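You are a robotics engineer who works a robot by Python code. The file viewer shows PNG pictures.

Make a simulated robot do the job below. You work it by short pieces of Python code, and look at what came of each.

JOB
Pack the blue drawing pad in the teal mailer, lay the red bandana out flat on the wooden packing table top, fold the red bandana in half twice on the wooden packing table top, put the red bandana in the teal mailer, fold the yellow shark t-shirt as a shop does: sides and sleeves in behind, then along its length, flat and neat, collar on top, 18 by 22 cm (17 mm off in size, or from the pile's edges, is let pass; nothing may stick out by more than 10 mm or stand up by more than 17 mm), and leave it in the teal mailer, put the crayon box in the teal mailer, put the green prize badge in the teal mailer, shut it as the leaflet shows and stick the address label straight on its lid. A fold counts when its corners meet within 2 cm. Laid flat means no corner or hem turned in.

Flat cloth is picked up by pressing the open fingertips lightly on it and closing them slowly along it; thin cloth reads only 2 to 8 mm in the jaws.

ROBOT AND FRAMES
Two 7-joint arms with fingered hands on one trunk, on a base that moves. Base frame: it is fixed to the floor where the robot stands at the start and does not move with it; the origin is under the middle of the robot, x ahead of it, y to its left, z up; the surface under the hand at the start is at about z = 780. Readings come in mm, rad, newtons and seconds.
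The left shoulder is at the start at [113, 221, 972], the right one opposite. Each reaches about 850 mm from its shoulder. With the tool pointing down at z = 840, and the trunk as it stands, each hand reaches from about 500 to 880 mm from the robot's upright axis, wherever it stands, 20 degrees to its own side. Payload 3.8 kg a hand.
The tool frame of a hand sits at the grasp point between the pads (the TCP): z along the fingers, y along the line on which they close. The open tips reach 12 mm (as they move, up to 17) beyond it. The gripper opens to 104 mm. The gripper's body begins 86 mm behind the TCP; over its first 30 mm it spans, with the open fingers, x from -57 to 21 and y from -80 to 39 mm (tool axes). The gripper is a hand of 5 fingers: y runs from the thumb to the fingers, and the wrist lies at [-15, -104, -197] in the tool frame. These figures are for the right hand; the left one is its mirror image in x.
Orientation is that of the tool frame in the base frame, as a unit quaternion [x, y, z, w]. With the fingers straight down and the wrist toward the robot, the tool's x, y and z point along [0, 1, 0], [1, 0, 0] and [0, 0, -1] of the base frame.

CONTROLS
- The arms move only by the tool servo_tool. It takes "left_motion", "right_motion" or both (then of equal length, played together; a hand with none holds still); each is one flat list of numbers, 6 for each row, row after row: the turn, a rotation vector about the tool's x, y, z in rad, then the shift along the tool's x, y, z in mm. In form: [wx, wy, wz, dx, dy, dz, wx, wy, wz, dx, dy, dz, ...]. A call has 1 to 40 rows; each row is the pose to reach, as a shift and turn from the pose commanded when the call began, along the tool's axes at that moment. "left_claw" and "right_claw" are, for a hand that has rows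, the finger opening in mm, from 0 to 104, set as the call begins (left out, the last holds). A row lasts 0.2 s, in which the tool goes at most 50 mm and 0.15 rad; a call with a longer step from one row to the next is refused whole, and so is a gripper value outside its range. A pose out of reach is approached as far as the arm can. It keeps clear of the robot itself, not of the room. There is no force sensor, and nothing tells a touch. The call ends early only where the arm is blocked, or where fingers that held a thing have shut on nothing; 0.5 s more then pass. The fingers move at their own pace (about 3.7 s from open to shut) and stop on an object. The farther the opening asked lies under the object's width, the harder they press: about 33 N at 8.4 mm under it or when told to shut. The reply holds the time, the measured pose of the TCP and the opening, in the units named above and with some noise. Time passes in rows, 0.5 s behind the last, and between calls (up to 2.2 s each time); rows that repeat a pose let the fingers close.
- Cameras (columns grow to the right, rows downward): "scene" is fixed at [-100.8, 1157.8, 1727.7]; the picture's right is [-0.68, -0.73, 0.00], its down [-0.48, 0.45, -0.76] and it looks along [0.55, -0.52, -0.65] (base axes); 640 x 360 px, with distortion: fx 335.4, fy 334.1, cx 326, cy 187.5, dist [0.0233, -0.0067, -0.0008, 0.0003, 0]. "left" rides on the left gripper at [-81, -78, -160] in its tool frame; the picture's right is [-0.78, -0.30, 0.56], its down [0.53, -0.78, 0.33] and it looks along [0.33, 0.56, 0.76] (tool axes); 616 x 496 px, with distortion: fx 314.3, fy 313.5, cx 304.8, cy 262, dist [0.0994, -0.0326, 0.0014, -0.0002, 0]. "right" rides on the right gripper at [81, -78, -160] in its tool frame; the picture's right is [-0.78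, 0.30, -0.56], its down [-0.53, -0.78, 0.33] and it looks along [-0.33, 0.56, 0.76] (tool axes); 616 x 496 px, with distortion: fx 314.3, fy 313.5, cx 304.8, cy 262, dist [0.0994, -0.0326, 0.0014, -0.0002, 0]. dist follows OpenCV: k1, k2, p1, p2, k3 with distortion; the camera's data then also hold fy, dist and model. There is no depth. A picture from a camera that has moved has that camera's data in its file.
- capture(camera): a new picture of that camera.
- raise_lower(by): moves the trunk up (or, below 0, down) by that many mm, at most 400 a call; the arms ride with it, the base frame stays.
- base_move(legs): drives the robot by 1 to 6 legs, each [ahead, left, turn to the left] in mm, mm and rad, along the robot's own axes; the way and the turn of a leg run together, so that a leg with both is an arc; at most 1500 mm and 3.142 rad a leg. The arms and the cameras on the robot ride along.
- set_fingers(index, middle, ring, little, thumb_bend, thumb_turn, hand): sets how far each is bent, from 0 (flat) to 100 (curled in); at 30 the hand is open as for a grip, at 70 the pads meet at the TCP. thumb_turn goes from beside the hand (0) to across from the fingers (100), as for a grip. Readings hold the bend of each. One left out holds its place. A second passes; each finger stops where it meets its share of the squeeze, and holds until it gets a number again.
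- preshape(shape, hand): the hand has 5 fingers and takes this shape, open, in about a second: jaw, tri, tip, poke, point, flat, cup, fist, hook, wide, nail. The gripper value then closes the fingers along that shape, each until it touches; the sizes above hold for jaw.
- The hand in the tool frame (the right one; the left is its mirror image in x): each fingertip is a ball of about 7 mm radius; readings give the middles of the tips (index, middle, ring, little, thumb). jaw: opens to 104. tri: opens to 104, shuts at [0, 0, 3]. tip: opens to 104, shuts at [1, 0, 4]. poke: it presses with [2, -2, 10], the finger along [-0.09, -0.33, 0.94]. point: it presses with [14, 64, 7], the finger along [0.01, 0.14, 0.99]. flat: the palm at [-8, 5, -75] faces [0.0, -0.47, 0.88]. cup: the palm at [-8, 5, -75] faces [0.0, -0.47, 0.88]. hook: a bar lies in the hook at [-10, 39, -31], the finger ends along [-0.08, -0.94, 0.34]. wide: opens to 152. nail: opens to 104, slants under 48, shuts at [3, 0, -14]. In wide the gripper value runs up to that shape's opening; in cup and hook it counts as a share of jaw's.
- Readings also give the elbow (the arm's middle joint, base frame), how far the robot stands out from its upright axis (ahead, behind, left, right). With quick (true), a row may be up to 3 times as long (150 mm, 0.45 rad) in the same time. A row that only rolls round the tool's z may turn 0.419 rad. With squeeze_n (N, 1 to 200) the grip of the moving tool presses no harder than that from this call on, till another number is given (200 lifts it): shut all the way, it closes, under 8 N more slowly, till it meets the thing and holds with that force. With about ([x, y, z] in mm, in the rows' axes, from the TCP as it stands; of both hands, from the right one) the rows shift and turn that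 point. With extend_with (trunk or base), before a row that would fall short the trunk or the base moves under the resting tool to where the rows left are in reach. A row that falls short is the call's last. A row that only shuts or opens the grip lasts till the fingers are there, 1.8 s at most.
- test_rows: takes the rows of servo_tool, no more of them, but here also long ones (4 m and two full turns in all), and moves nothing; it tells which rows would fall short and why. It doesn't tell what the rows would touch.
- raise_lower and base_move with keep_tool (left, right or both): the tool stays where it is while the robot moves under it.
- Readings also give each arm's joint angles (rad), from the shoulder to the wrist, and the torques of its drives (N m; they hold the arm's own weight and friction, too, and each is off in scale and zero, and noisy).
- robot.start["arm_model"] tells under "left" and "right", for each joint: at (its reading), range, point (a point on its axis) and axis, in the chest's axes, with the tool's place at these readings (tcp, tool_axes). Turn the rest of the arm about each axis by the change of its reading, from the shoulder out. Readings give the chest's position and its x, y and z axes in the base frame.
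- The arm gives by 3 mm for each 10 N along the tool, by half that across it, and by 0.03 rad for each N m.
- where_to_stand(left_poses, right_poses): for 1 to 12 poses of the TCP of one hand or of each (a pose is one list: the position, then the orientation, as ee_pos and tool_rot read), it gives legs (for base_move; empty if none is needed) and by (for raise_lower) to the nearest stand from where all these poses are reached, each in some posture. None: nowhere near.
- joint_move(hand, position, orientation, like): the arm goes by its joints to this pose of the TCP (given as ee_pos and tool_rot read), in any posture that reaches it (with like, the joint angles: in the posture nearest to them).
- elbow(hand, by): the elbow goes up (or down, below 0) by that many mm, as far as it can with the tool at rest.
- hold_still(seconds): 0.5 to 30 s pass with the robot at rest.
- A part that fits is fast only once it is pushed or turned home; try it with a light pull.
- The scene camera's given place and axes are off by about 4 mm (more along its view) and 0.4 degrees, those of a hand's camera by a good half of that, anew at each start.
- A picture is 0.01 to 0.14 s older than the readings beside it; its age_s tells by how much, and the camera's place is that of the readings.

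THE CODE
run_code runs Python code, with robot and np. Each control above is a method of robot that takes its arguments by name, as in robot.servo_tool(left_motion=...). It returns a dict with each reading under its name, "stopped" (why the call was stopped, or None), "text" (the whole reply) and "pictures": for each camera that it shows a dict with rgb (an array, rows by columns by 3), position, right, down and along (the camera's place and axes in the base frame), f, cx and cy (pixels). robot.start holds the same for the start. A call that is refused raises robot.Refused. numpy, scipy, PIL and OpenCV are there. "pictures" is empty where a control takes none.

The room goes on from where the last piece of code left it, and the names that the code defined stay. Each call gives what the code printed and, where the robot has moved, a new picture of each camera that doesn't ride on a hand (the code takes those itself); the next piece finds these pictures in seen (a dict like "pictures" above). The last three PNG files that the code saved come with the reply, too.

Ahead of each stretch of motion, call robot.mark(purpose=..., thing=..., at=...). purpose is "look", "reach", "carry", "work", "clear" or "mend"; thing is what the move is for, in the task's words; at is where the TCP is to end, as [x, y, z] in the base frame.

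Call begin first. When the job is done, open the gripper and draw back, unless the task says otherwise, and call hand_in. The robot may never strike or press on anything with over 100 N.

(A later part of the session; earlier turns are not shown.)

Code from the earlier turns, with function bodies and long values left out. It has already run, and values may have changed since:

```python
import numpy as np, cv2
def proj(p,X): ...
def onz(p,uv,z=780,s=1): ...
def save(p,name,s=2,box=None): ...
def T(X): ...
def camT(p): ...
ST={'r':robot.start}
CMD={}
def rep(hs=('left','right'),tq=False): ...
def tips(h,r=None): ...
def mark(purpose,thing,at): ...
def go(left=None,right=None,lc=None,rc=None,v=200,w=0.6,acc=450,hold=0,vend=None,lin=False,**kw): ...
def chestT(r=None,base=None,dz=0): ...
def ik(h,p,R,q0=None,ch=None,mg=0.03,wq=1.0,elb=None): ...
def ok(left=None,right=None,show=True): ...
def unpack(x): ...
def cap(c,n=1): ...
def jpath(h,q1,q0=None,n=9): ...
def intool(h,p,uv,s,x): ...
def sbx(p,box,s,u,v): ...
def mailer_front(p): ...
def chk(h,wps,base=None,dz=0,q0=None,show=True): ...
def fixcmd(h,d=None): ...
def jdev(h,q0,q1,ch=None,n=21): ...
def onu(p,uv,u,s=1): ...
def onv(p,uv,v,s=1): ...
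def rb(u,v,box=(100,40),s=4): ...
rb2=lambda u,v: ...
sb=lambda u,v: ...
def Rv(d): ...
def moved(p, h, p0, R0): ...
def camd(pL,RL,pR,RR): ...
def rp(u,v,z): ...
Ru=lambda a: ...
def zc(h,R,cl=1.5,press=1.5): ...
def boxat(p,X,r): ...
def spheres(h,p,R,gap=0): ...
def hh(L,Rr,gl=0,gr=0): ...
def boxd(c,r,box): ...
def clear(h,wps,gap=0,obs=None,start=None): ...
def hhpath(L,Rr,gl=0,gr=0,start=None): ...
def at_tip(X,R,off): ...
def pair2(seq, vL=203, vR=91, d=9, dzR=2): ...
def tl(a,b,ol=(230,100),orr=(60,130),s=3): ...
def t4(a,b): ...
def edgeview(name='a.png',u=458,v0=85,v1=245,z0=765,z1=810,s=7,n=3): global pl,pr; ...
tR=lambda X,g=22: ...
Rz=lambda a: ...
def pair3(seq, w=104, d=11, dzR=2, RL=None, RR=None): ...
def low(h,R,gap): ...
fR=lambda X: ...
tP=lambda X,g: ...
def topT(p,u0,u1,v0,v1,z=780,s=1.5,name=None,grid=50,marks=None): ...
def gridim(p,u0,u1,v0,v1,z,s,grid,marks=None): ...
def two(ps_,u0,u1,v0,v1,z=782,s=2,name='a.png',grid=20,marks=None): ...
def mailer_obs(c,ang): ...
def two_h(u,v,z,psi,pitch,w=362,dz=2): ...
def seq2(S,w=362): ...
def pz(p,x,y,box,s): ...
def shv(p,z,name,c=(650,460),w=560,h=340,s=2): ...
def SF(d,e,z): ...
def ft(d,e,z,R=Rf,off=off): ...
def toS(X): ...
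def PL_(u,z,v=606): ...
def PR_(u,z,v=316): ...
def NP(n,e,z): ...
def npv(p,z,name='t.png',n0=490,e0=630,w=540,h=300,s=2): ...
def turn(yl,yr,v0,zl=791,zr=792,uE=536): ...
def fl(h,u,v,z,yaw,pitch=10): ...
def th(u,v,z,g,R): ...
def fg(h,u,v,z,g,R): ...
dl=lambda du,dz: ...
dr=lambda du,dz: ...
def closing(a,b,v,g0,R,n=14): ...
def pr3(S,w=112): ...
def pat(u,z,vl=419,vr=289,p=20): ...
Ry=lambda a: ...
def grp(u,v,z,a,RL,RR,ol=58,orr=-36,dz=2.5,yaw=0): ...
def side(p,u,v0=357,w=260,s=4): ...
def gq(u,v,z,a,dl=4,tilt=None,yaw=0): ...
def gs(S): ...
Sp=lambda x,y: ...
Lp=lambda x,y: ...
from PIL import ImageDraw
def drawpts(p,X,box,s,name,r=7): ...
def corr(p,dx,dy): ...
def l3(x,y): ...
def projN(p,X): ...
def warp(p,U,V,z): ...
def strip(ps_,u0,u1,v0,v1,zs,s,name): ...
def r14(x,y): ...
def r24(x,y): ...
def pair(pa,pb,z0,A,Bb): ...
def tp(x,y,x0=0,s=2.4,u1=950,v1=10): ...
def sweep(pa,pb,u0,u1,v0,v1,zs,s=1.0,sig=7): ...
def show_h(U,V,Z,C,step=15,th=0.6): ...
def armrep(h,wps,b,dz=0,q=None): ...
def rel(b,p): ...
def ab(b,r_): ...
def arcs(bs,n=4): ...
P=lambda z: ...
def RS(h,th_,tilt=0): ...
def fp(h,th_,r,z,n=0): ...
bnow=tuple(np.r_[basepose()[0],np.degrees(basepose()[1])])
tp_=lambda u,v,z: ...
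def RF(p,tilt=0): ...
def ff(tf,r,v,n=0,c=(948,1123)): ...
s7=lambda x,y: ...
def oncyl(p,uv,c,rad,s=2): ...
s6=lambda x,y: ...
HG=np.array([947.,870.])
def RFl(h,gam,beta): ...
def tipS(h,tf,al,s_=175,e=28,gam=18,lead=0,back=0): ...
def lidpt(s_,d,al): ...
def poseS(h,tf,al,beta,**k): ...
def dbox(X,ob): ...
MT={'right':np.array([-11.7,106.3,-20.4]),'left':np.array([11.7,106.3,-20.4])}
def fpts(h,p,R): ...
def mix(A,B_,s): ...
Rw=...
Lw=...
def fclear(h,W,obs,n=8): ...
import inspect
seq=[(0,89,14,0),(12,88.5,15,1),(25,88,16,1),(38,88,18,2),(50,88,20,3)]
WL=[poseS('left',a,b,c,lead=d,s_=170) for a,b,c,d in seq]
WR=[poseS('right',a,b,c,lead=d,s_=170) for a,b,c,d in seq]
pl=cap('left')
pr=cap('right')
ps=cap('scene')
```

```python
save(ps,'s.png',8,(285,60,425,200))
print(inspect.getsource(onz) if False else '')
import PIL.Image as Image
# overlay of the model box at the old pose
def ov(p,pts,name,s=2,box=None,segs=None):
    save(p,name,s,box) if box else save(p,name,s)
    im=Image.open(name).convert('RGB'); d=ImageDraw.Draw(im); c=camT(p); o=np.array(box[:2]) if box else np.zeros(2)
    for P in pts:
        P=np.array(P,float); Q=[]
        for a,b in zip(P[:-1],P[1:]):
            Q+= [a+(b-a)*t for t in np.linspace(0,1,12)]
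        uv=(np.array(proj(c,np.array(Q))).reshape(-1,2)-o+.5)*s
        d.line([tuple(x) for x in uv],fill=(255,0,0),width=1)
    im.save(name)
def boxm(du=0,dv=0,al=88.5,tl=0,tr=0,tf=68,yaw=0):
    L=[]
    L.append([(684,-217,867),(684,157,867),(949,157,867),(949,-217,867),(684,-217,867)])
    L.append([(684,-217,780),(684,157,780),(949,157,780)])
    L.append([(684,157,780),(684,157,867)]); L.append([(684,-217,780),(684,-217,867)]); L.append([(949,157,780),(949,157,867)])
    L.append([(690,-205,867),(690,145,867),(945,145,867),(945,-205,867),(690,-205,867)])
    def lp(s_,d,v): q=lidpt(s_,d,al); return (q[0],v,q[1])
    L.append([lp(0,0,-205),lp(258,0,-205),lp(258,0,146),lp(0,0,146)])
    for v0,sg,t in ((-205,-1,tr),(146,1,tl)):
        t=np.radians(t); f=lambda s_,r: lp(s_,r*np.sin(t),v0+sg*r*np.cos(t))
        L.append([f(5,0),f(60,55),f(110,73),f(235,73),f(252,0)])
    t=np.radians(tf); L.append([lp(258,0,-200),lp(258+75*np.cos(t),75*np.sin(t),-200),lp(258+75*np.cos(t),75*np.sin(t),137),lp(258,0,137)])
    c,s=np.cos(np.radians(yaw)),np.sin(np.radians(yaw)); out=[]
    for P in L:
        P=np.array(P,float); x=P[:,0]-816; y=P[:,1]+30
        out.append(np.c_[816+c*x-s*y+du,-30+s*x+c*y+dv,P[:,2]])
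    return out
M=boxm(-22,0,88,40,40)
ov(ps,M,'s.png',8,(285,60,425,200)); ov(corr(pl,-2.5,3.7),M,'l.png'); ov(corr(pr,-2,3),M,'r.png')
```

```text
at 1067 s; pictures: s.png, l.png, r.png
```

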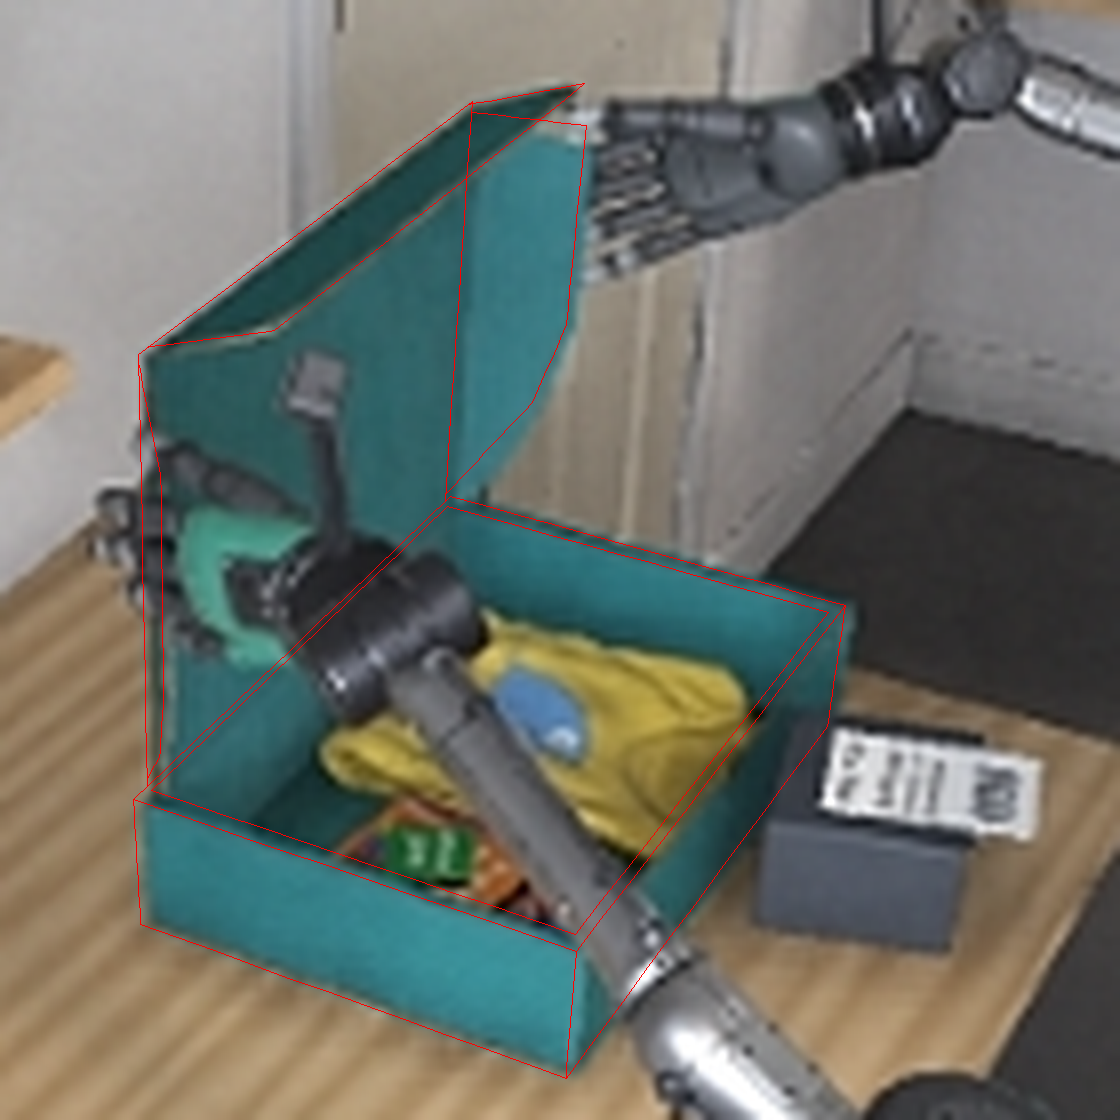

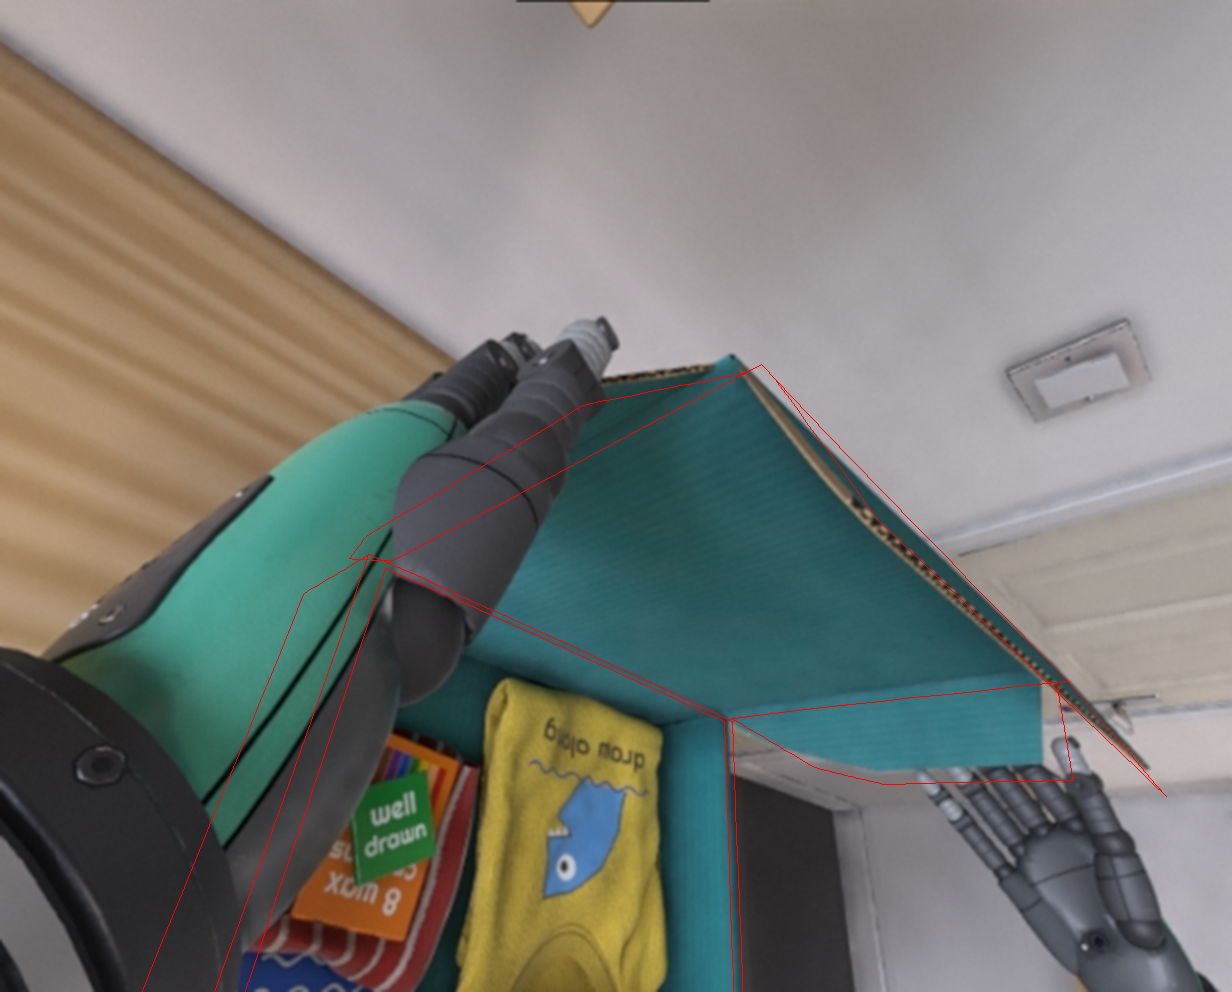

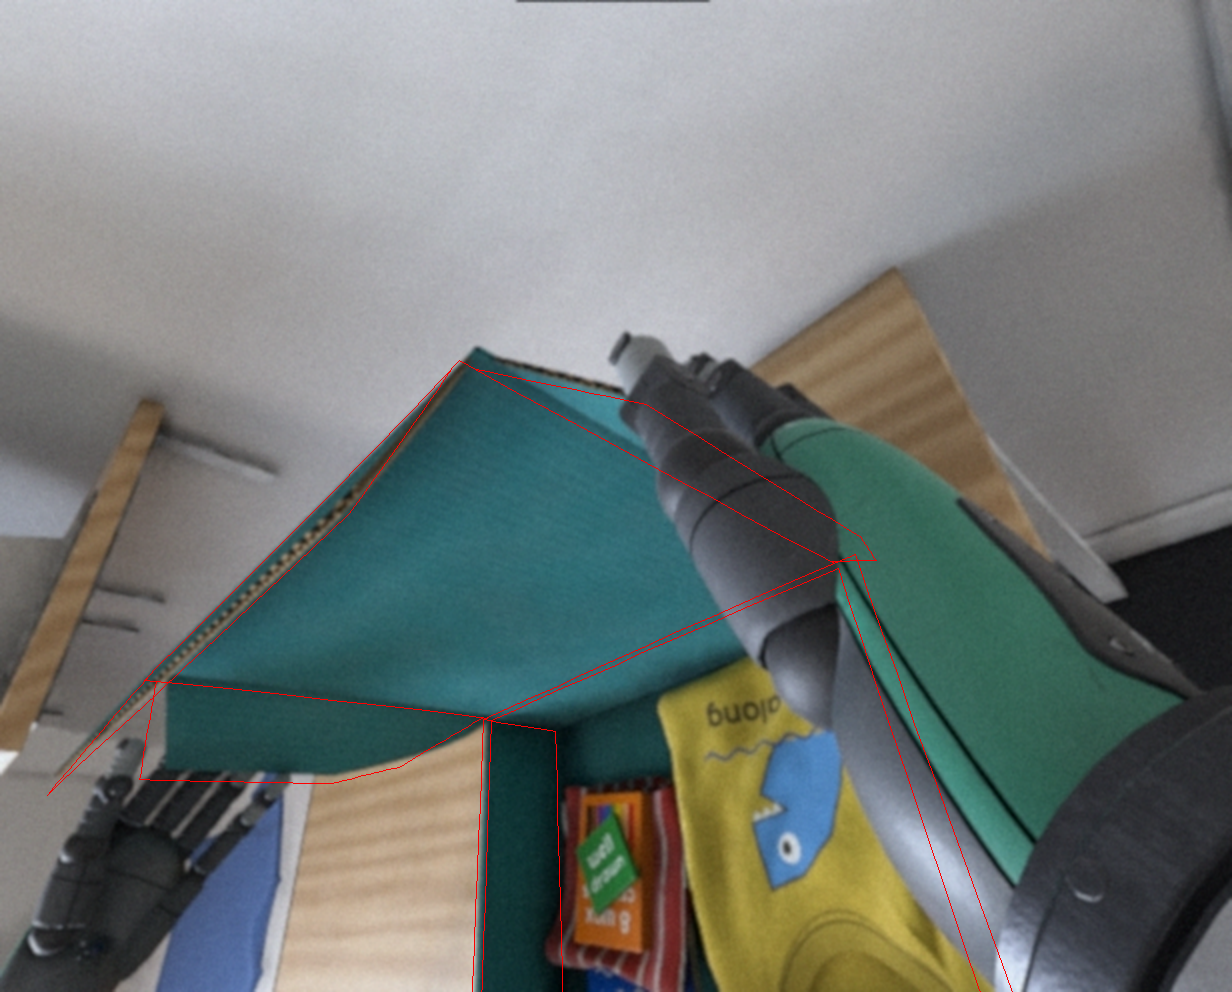

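```python
HG0=tuple(HG)
def pS(h,hu,tf,al,beta,**k):
    global HG
    HG=(hu,HG0[1]); r=poseS(h,tf,al,beta,**k); HG=HG0; return r
seq=[(936,60,88,21,6),(942,72,88,23,6),(946,90,88,24,6)]
WL=[pS('left',u,a,b,c,lead=d,s_=170,e=38) for u,a,b,c,d in seq]; WR=[pS('right',u,a,b,c,lead=d,s_=170,e=38) for u,a,b,c,d in seq]
for h,W in (('left',WL),('right',WR)):
    print([np.round(p+R@MT[h],1) for p,R in W])
ok(WL,WR)
mark('work','teal mailer',WR[-1][0])
go(WL,WR,v=40,w=0.4)
rep(tq=True)
print(tips('left')); print(tips('right'))
pl=cap('left'); pr=cap('right'); ps=cap('scene')
M=boxm(-3,0,88,90,90)
ov(ps,M,'s.png',8,(285,60,425,200)); ov(corr(pl,-2.5,3.7),M,'l.png'); ov(corr(pr,-2,3),M,'r.png')
```

```text
[array([ 905.6,  175.8, 1039. ]), array([ 905.4,  161.9, 1038.8]), array([ 905.1,  151.5, 1038.7])]
[array([ 905.6, -233.8, 1039. ]), array([ 905.4, -219.9, 1038.8]), array([ 905.1, -209.5, 1038.7])]
t=1068.9 stop=None base [140.8 -14.3] 3.7 chest z 985.0
  left [ 816.3  109.7 1083.6] err [0.3 2.2 0.4] ypr [ 72.3 -60.4 -66. ] dR 0.9 gap 96.0 elbow [ 405.2  434.4 1060.8]
     q [2.44, 0.92, -1.72, 1.58, 2.1, -0.64, 1.5] tq [14.53, -6.65, 9.09, -0.04, 0.75, 1.16, -0.21] bend [0.0, 0.0, 3.0, 0.0, 70.0, 0.0]
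  right [ 817.1 -171.  1083.7] err [ 1.1 -5.5  0.5] ypr [-72.5 -60.4  65.7] dR 1.1 gap 0.0 elbow [ 410.6 -482.6 1033.1]
     q [2.43, 1.18, -1.66, 1.66, 2.03, -0.74, 1.51] tq [10.99, -7.87, 9.24, 1.78, 0.97, 1.35, -0.14] bend [0.0, 0.0, 1.0, 0.0, 70.0, 0.0]
[[ 904.5  155.9 1065.7]
 [ 905.6  155.8 1039.9]
 [ 886.1  155.1 1024. ]
 [ 861.8  178.8 1013.3]
 [ 875.6  163.3 1111.3]]
[[ 906.7 -220.  1064.6]
 [ 907.6 -219.6 1039.1]
 [ 886.8 -220.2 1024.1]
 [ 858.1 -229.9 1015. ]
 [ 875.2 -224.7 1109.7]]
at 1070 s; pictures: scene, s.png, l.png, r.png
```

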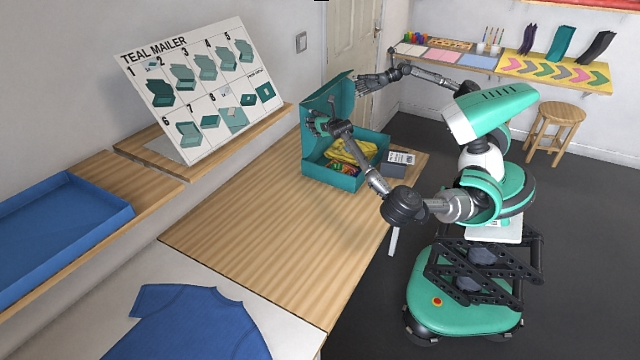

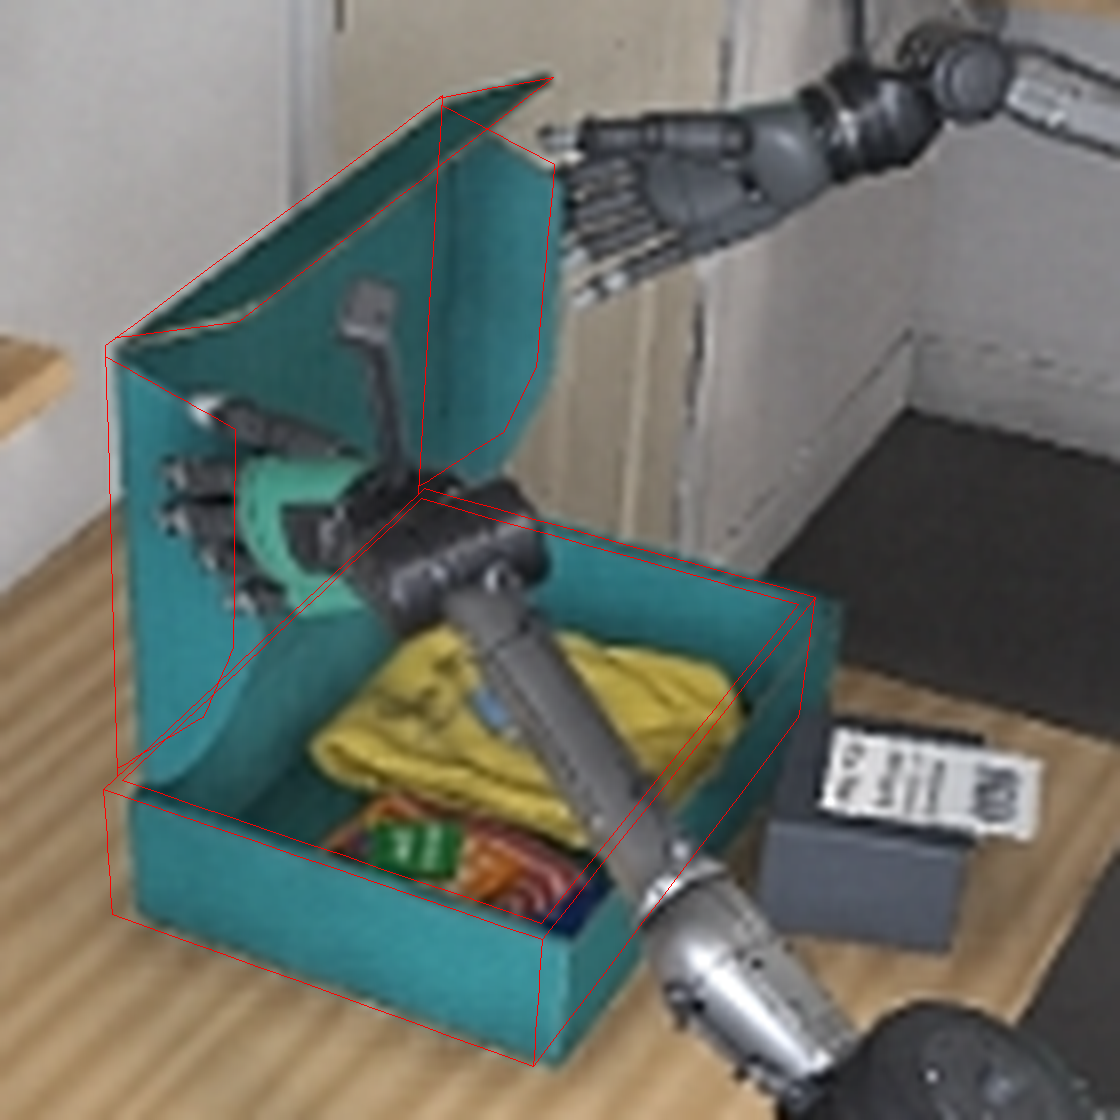

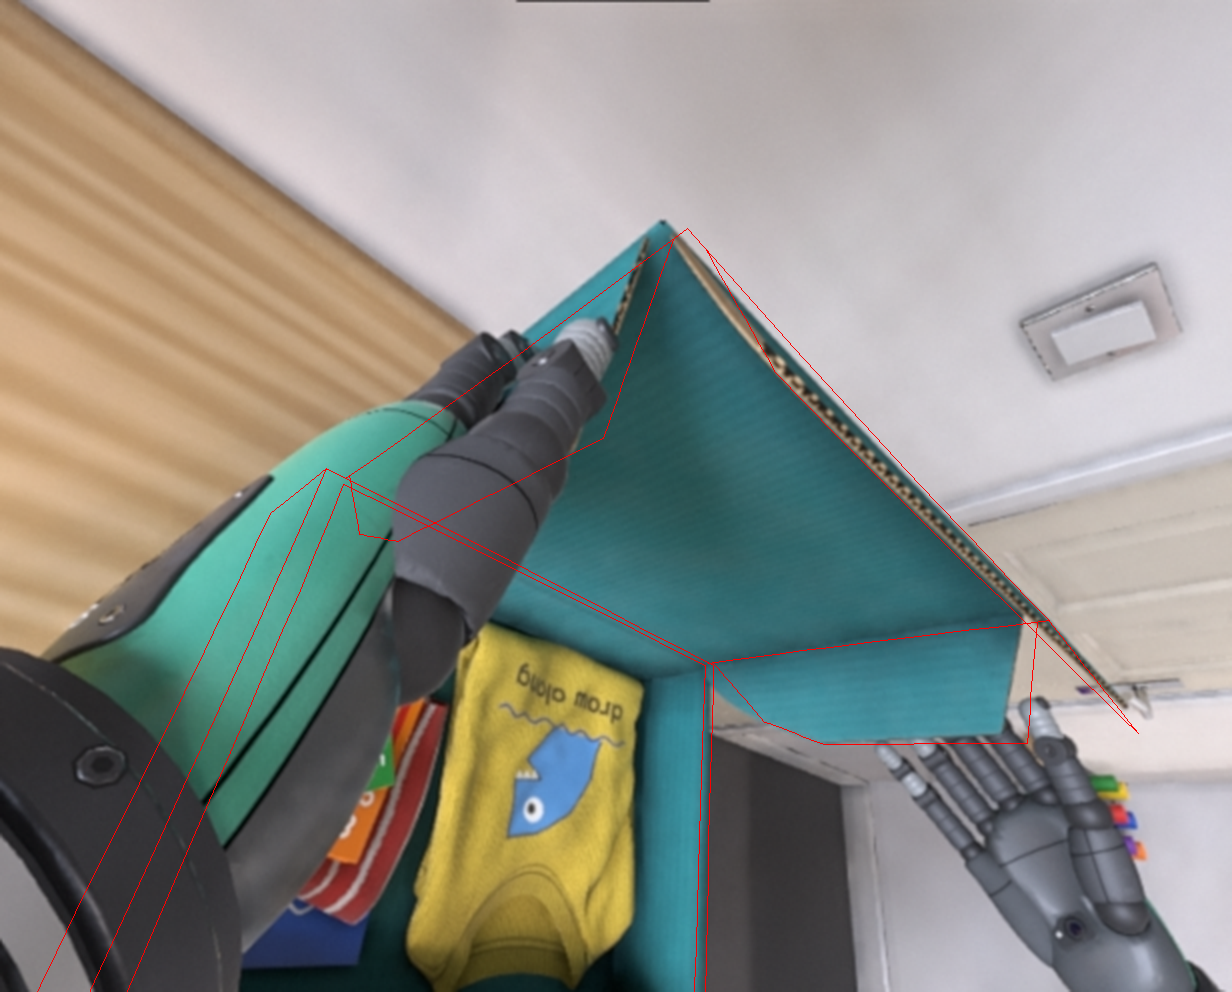

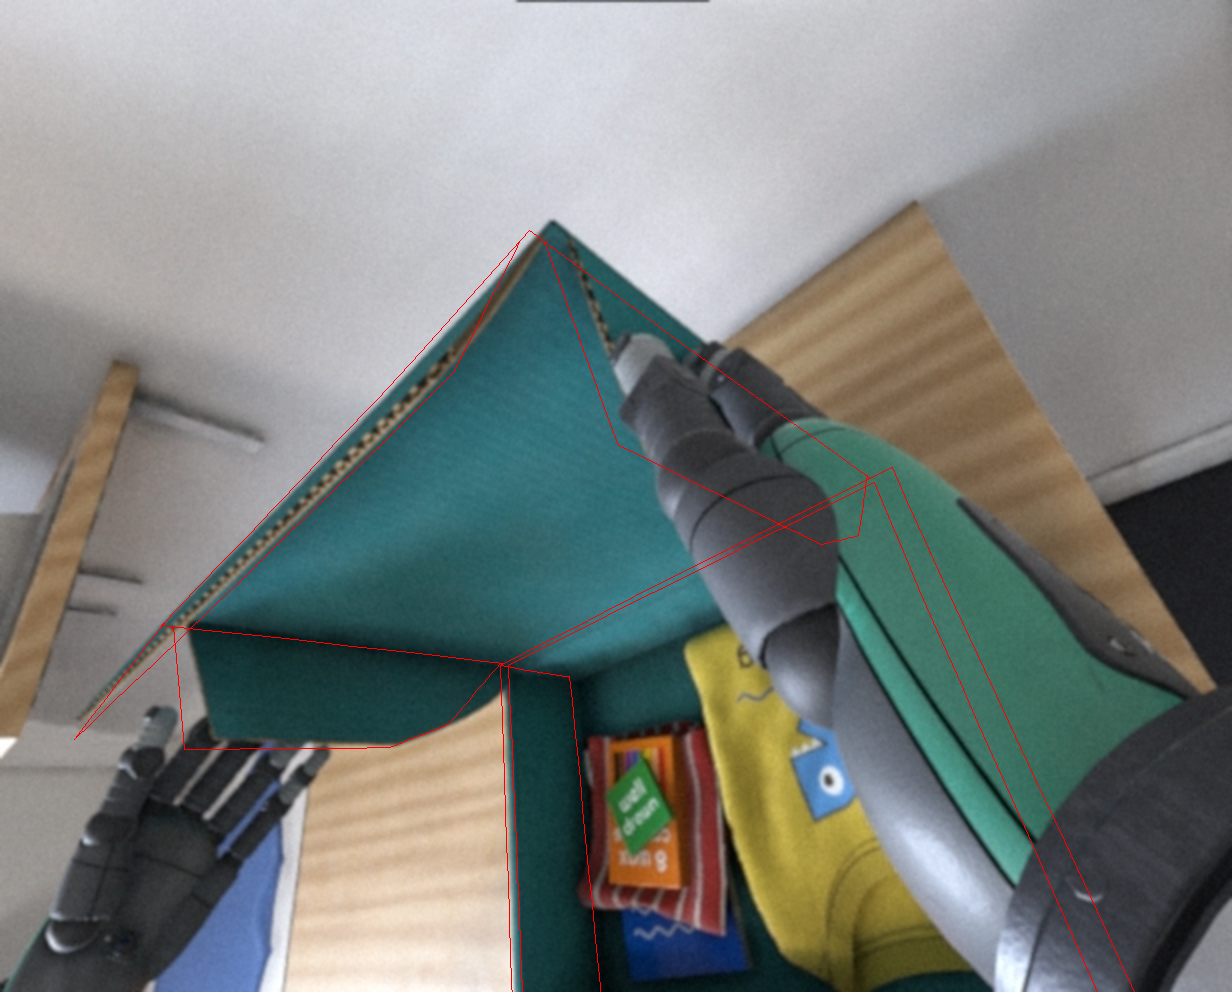

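```python
import cv2
def rayT(p,uv,s=2,o=(0,0)):
    c=camT(p); x=np.array([[[(uv[0]/s+o[0]-0.5*(1-1/s)),(uv[1]/s+o[1]-0.5*(1-1/s))]]],float)
    K=np.array([[c['f'],0,c['cx']],[0,c.get('fy',c['f']),c['cy']],[0,0,1]]); n=cv2.undistortPoints(x,K,np.array(c['dist'],float)).ravel()
    d=n[0]*np.array(c['right'])+n[1]*np.array(c['down'])+np.array(c['along']); return np.array(c['position']),d/np.linalg.norm(d)
def tri(*rays):
    A=np.zeros((3,3)); b=np.zeros(3)
    for o,d in rays: P=np.eye(3)-np.outer(d,d); A+=P; b+=P@o
    X=np.linalg.solve(A,b); return X,[round(float(np.linalg.norm(np.cross(X-o,d))),1) for o,d in rays]
def rayplane(r,r1,r2):
    n=np.cross(r1[1],r2[1]); t=(r1[0]-r[0])@n/(r[1]@n); return r[0]+t*r[1]
cl=corr(pl,-2.5,3.7); cr=corr(pr,-2,3)
save(pl,'l.png',5,(270,90,600,400)); save(pr,'r.png',5,(20,90,350,400))
print('R crease top',tri(rayT(cl,(1021,624)),rayT(cr,(570,240))))
print('L crease top',tri(rayT(cl,(648,238)),rayT(cr,(191,627))))
print('R free top',rayplane(rayT(cl,(1003,733)),rayT(cr,(570,240)),rayT(cr,(612,355))))
print('L free top',rayplane(rayT(cr,(213,740)),rayT(cl,(648,238)),rayT(cl,(612,335))))
print('R hinge',T(onz(cl,(707,663),868,2)),' L hinge',T(onz(cr,(503,665),868,2)))
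```

```text
R crease top (array([ 937.6, -209.3, 1113.3]), [1.1, 1.1])
L crease top (array([ 938.5,  149.7, 1112.7]), [1.3, 1.3])
R free top [ 869.4 -206.2 1091.1]
L free top [ 868.6  146.6 1088.6]
R hinge [ 944.3 -206.3  868. ]  L hinge [944.1 150.7 868. ]
at 1070 s; pictures: l.png, r.png
```

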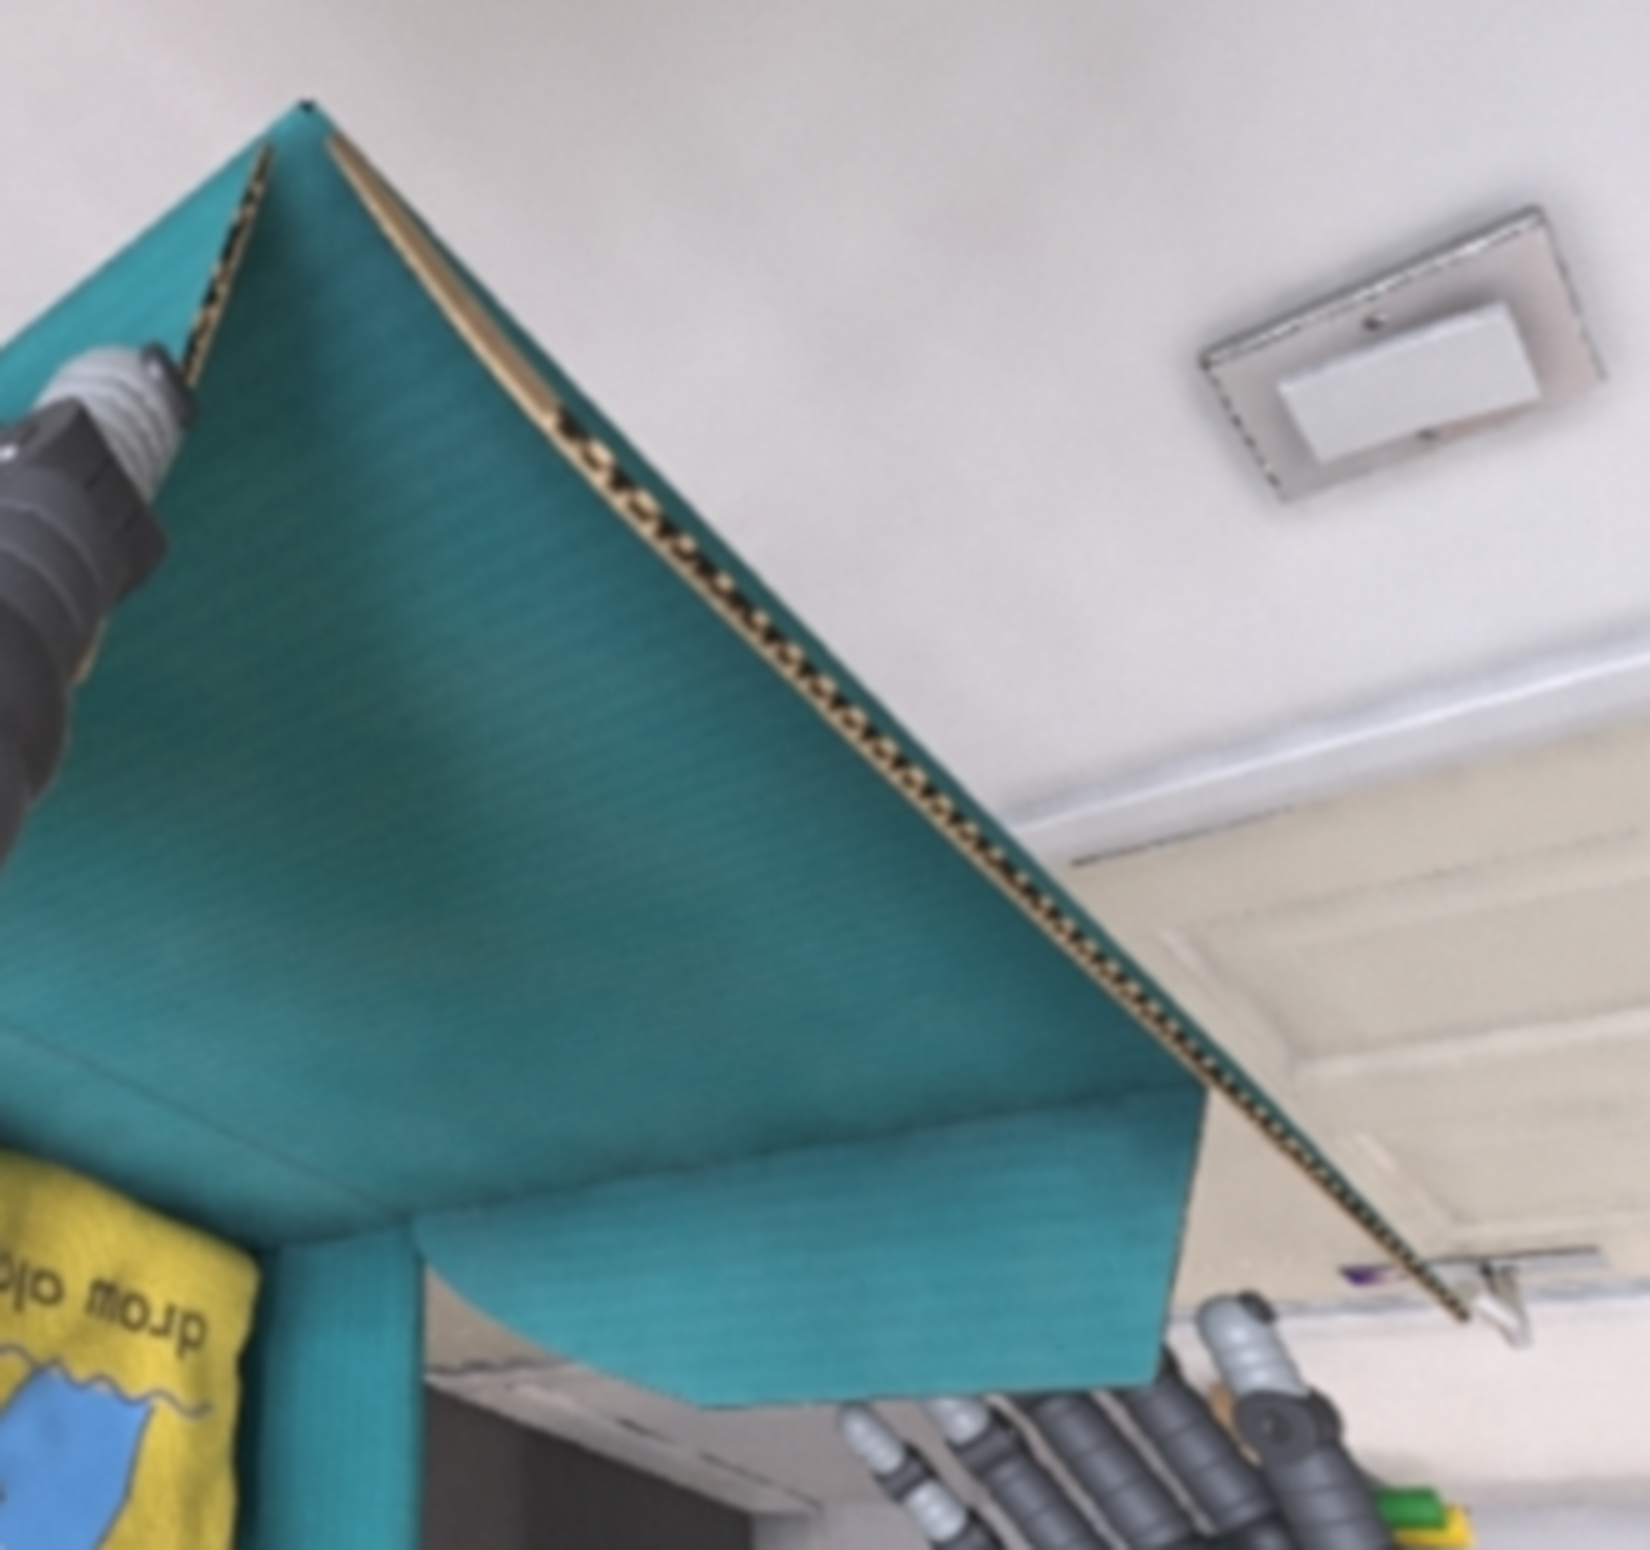

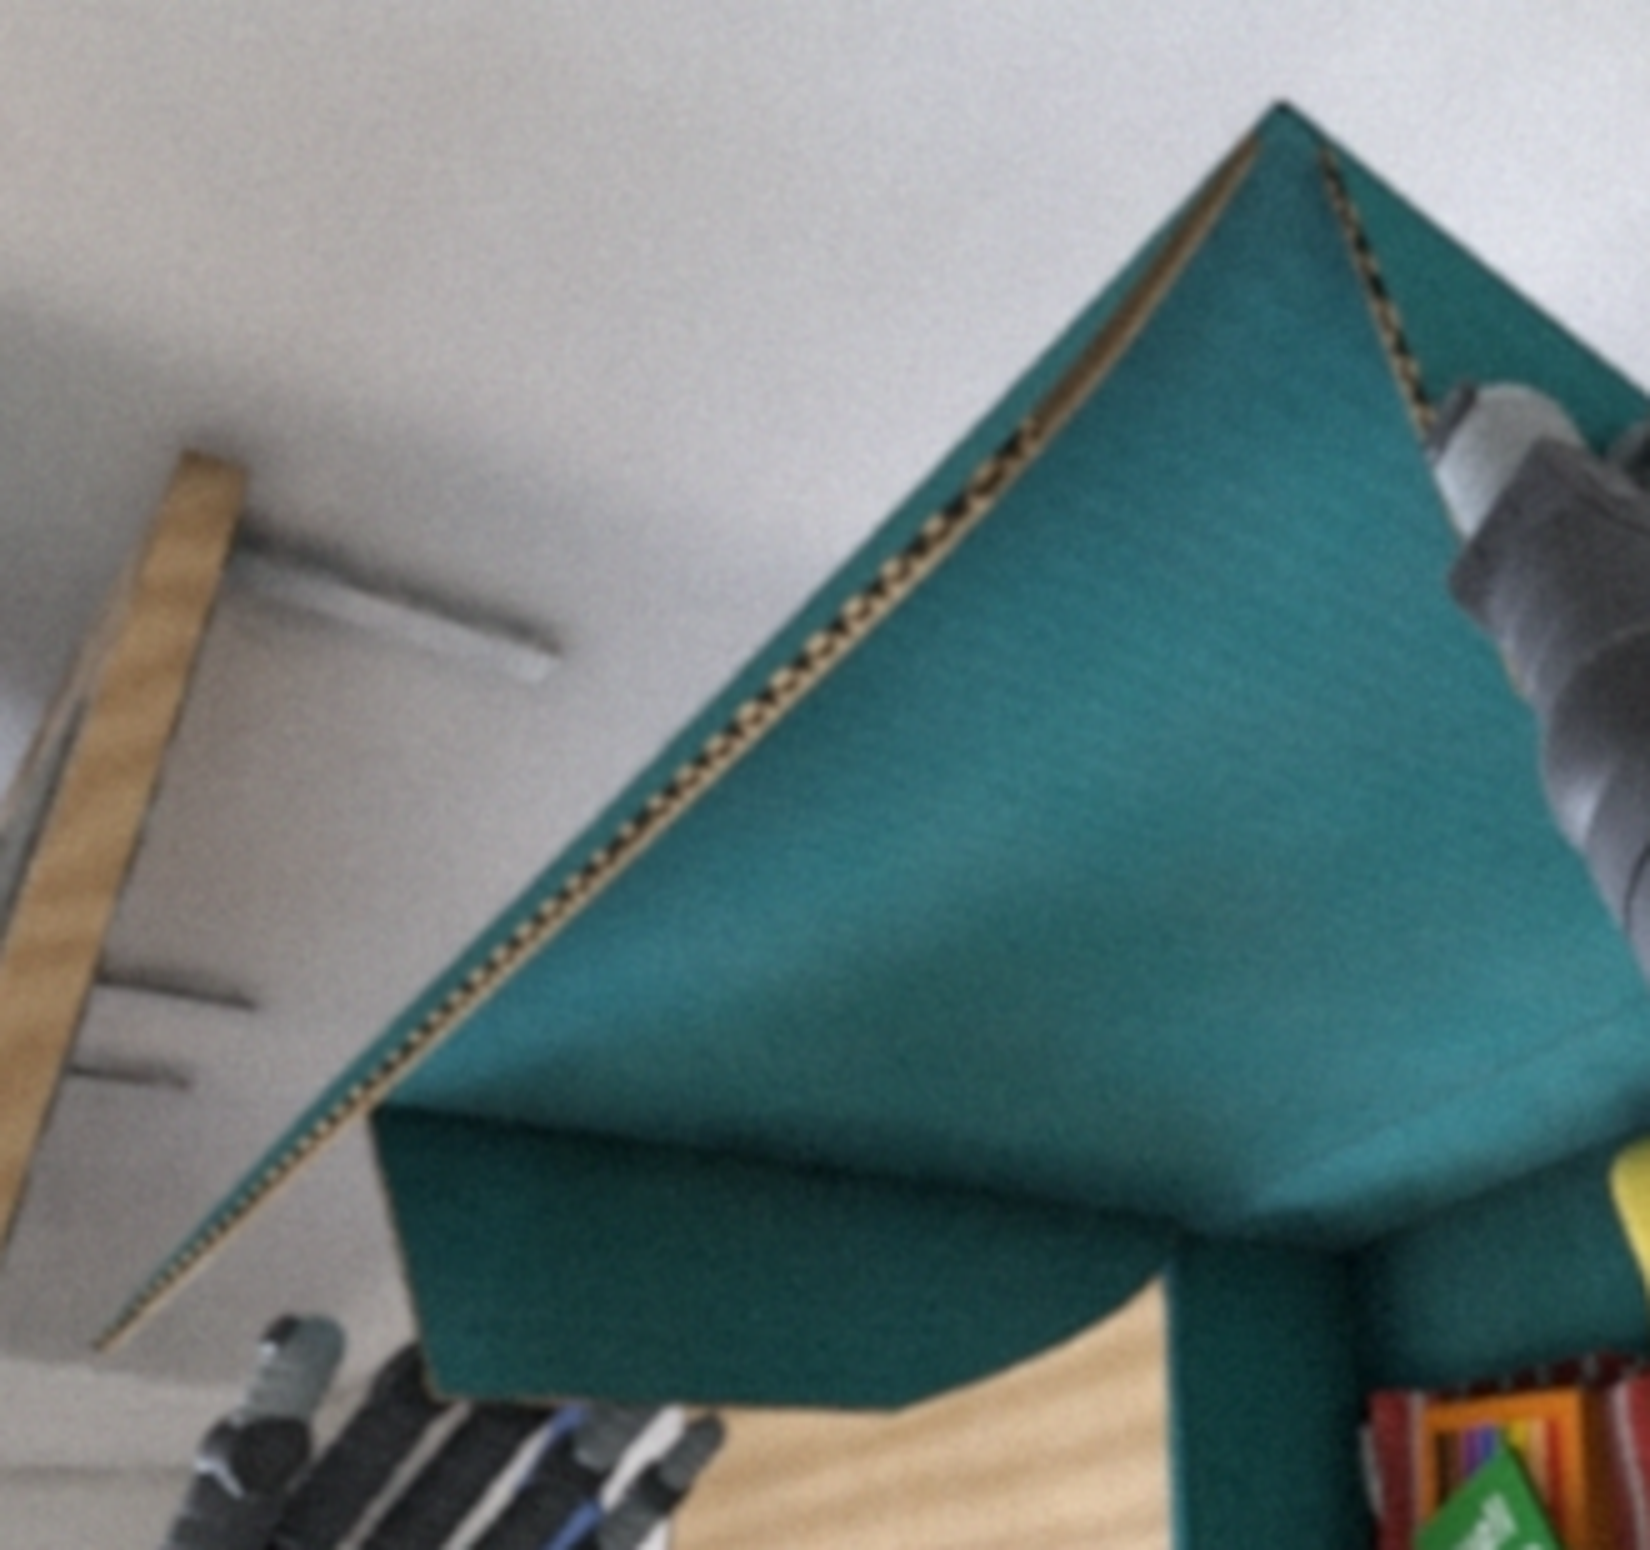

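```python
from scipy.spatial.transform import Rotation as Rot
r=ST['r']
print([k for k in r.keys()])
TT={}
for h in ('left','right'):
    k=[k for k in r.keys() if h in k]; print(k)
    break
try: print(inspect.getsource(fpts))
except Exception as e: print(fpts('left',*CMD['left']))
print(MT)
```

```text
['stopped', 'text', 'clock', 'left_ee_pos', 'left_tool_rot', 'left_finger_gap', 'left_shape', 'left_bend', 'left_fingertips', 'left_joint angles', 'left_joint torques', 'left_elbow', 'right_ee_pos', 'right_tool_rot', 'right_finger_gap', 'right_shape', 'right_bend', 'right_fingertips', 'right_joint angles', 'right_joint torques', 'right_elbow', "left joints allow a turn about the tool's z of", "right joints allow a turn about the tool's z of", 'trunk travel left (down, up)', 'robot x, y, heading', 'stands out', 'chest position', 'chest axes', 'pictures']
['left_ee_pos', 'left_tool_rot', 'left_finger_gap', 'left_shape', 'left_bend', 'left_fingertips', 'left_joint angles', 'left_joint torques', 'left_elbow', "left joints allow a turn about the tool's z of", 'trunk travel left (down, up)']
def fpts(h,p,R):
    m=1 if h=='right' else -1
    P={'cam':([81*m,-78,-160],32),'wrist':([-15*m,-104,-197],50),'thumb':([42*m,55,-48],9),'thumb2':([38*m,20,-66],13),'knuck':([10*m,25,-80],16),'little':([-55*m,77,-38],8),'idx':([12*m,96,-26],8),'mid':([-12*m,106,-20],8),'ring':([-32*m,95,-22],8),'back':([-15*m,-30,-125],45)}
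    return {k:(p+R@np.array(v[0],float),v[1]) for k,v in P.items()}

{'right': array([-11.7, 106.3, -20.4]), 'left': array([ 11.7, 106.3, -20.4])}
at 1070 s; pictures: none, as the robot has not moved
```

```python
def posT(h,r=None):
    r=r or ST['r']; p=T(np.array(r[h+'_ee_pos'])); Rb=Rot.from_quat(r[h+'_tool_rot']).as_matrix()
    o=T(np.zeros(3)); Q=np.c_[[T(np.eye(3)[i]*1000)-o for i in range(3)]].T/1000
    return p,Q@Rb
for h in ('left','right'):
    p,R=posT(h); TT[h]=(tips(h)-p)@R; print(h,np.round(TT[h],1), np.round(Rot.from_matrix(R.T@CMD[h][1]).as_rotvec()*57.3,1))
    print(np.round((tips(h)-tips(h)[0]),1))
print(bnow)
```

```text
left [[-12.1  96.9 -26.4]
 [ 11.  107.  -20.9]
 [ 33.   94.8 -20.3]
 [ 55.1  82.  -45.1]
 [-41.7  56.3 -47.5]] [0.9 0.1 0.1]
[[  0.    0.    0. ]
 [  1.1  -0.1 -25.8]
 [-18.4  -0.8 -41.7]
 [-42.6  22.9 -52.4]
 [-28.9   7.4  45.6]]
right [[ 11.7  99.3 -28.4]
 [-11.1 109.1 -22.7]
 [-33.   95.8 -23.7]
 [-53.8  75.4 -36. ]
 [ 39.9  55.7 -47.4]] [ 1.  -0.  -0.4]
[[  0.    0.    0. ]
 [  0.9   0.4 -25.4]
 [-19.9  -0.2 -40.4]
 [-48.6  -9.9 -49.6]
 [-31.5  -4.7  45.2]]
(np.float64(140.72611438452066), np.float64(-14.26046037948314), np.float64(3.8432130969189537))
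(h, p, R, q0=None, ch=None, mg=0.03, wq=1.0, elb=None)
at 1070 s; pictures: none, as the robot has not moved
```

```python
IX={'right':np.array([12,98,-27.5]),'left':np.array([-12,98,-27.5])}
def Rg(h,gam,beta,rho):
    sg=1 if h=='right' else -1
    return Rot.from_rotvec(np.radians(rho)*sg*np.array([1.,0,0])).as_matrix()@RFl(h,gam,beta)
print(np.round(Rg('right',0,0,10)@np.array([1,0,0]),2),' (x axis up, should lean to -v)')
vi={h:(CMD[h][0]+CMD[h][1]@IX[h])[1] for h in CMD}; print(vi,[np.round(CMD[h][0]+CMD[h][1]@IX[h],1) for h in CMD])
def lp2(s_,d,al,hu=945):
    a=np.radians(al); return np.array([hu-s_*np.cos(a)-d*np.sin(a), 870+s_*np.sin(a)-d*np.cos(a)])
def pI(h,al,gam,beta,rho,inw=7,s_=195,d=35,hu=945):
    sg=1 if h=='right' else -1; q=lp2(s_,d,al,hu); R=Rg(h,gam,beta,rho)
    return (np.array([q[0],vi[h]+sg*inw,q[1]])-R@IX[h],R)
def rel(h,W,al,tf=103,hu=945): pass
del rel
```

```text
[ 0.  -0.2  1. ]  (x axis up, should lean to -v)
{'left': np.float64(153.62129050907114), 'right': np.float64(-211.62129050907114)} [array([ 905.6,  153.6, 1064.7]), array([ 905.6, -211.6, 1064.7])]
at 1070 s; pictures: none, as the robot has not moved
```

```python
import linecache
def rel(b,p): 
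    a=np.radians(b[2]); d=np.array(p[:2])-b[:2]; return np.array([d[0]*np.cos(a)+d[1]*np.sin(a),-d[0]*np.sin(a)+d[1]*np.cos(a)])
def evalI(h,al,gam,beta,rho,tf=103,q=None,**k):
    sg=1 if h=='right' else -1; m=sg
    p,R=pI(h,al,gam,beta,rho,**k); I=p+R@IX[h]; a=np.radians(al); t=np.tan(np.radians(tf-90))
    P={'mid':([-11*m,108,-22],7),'ring':([-33*m,95,-22],7),'lit':([-54*m,78,-39],7),'th':([41*m,56,-47.5],8),'th2':([38*m,20,-66],13)}
    out=''
    for n,(x,r_) in P.items():
        X=p+R@np.array(x,float); du,dz=X[0]-945,X[2]-870
        s_=-du*np.cos(a)+dz*np.sin(a); d=-du*np.sin(a)-dz*np.cos(a)
        o=sg*(I[1]-X[1])-35*t+max(d,0)*t+7-r_   # gap to flap surface
        out+=f' {n}: s{s_:.0f} d{d:.0f} gap{o:.0f} z{X[2]:.0f};'
    q,e,E=ik(h,p,R,q,chestT(base=bnow),mg=0.04)
    print(h,al,gam,beta,rho,'ik',round(e),np.round(q,2),'TCP',np.round(p),'E',np.round(E),'\n   ',out); return q
for h in ('right',):
    q=np.array(ST['r'][h+'_joint angles'])
    for al,gam,beta,rho in [(88,18,24,0),(70,20,30,4),(50,22,37,8),(36,23,42,10),(26,24,45,12)]:
        q=evalI(h,al,gam,beta,rho,q=q)
    q=np.array(ST['r'][h+'_joint angles'])
    for al,gam,beta,rho in [(70,18,30,5),(50,18,36,10),(36,18,40,13),(26,18,42,15)]:
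        q=evalI(h,al,gam,beta,rho,q=q)
print([j['range'] for j in robot.start['arm_model']['right']['joints']] if 'joints' in robot.start['arm_model']['right'] else robot.start['arm_model']['right'].keys())
```

```text
right 88 18 24 0 ik 0 [ 2.4  1.2 -1.7  1.7  2.  -0.7  1.5] TCP [ 814. -159. 1082.] E [ 413. -481. 1033.] 
     mid: s169 d35 gap-0 z1038; ring: s155 d56 gap4 z1023; lit: s146 d82 gap26 z1013; th: s241 d63 gap12 z1109; th2: s256 d100 gap26 z1123;
right 70 20 30 4 ik 0 [ 2.5  1.3 -1.6  1.9  2.1 -0.8  1.6] TCP [ 756. -163. 1070.] E [ 378. -502. 1018.] 
     mid: s171 d45 gap1 z1016; ring: s166 d70 gap7 z1002; lit: s168 d98 gap30 z994; th: s249 d42 gap10 z1089; th2: s276 d69 gap24 z1106;
right 50 22 37 8 ik 0 [ 2.4  1.5 -1.7  2.   2.1 -0.9  1.6] TCP [ 706. -168. 1036.] E [ 343. -516.  997.] 
     mid: s178 d55 gap3 z972; ring: s185 d79 gap10 z961; lit: s198 d103 gap32 z955; th: s246 d18 gap7 z1047; th2: s282 d29 gap19 z1067;
right 36 23 42 10 ik 0 [ 2.4  1.5 -1.7  2.1  2.2 -0.9  1.6] TCP [ 682. -170. 1002.] E [ 324. -521.  984.] 
     mid: s186 d59 gap4 z931; ring: s199 d80 gap11 z922; lit: s219 d98 gap33 z919; th: s237 d2 gap4 z1008; th2: s275 d2 gap14 z1030;
right 26 24 45 12 ik 0 [ 2.4  1.6 -1.7  2.1  2.2 -0.9  1.5] TCP [ 671. -173.  974.] E [ 313. -523.  976.] 
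     mid: s191 d60 gap4 z900; ring: s209 d78 gap10 z891; lit: s231 d92 gap32 z889; th: s229 d-6 gap4 z976; th2: s265 d-15 gap16 z999;
right 70 18 30 5 ik 0 [ 2.5  1.3 -1.7  1.9  2.  -0.8  1.7] TCP [ 758. -160. 1071.] E [ 377. -502. 1018.] 
     mid: s171 d45 gap1 z1016; ring: s166 d70 gap6 z1002; lit: s168 d98 gap27 z994; th: s248 d42 gap10 z1089; th2: s276 d70 gap23 z1106;
right 50 18 36 10 ik 0 [ 2.5  1.5 -1.7  2.1  2.  -0.8  1.7] TCP [ 708. -163. 1038.] E [ 338. -517.  994.] 
     mid: s178 d54 gap1 z972; ring: s185 d79 gap6 z961; lit: s198 d104 gap27 z955; th: s246 d19 gap8 z1046; th2: s282 d32 gap19 z1066;
right 36 18 40 13 ik 0 [ 2.4  1.6 -1.7  2.2  2.1 -0.8  1.7] TCP [ 684. -166. 1004.] E [ 314. -523.  978.] 
     mid: s185 d58 gap2 z932; ring: s199 d80 gap6 z922; lit: s218 d100 gap25 z917; th: s238 d4 gap6 z1006; th2: s276 d6 gap16 z1028;
right 26 18 42 15 ik 0 [ 2.4  1.6 -1.8  2.2  2.1 -0.7  1.7] TCP [ 673. -168.  975.] E [ 298. -525.  969.] 
     mid: s190 d60 gap1 z900; ring: s208 d78 gap5 z891; lit: s231 d94 gap24 z887; th: s231 d-4 gap6 z974; th2: s268 d-10 gap16 z996;
dict_keys(['at', 'range', 'point', 'axis', 'slides', 'tcp', 'tool_axes'])
at 1070 s; pictures: none, as the robot has not moved
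```

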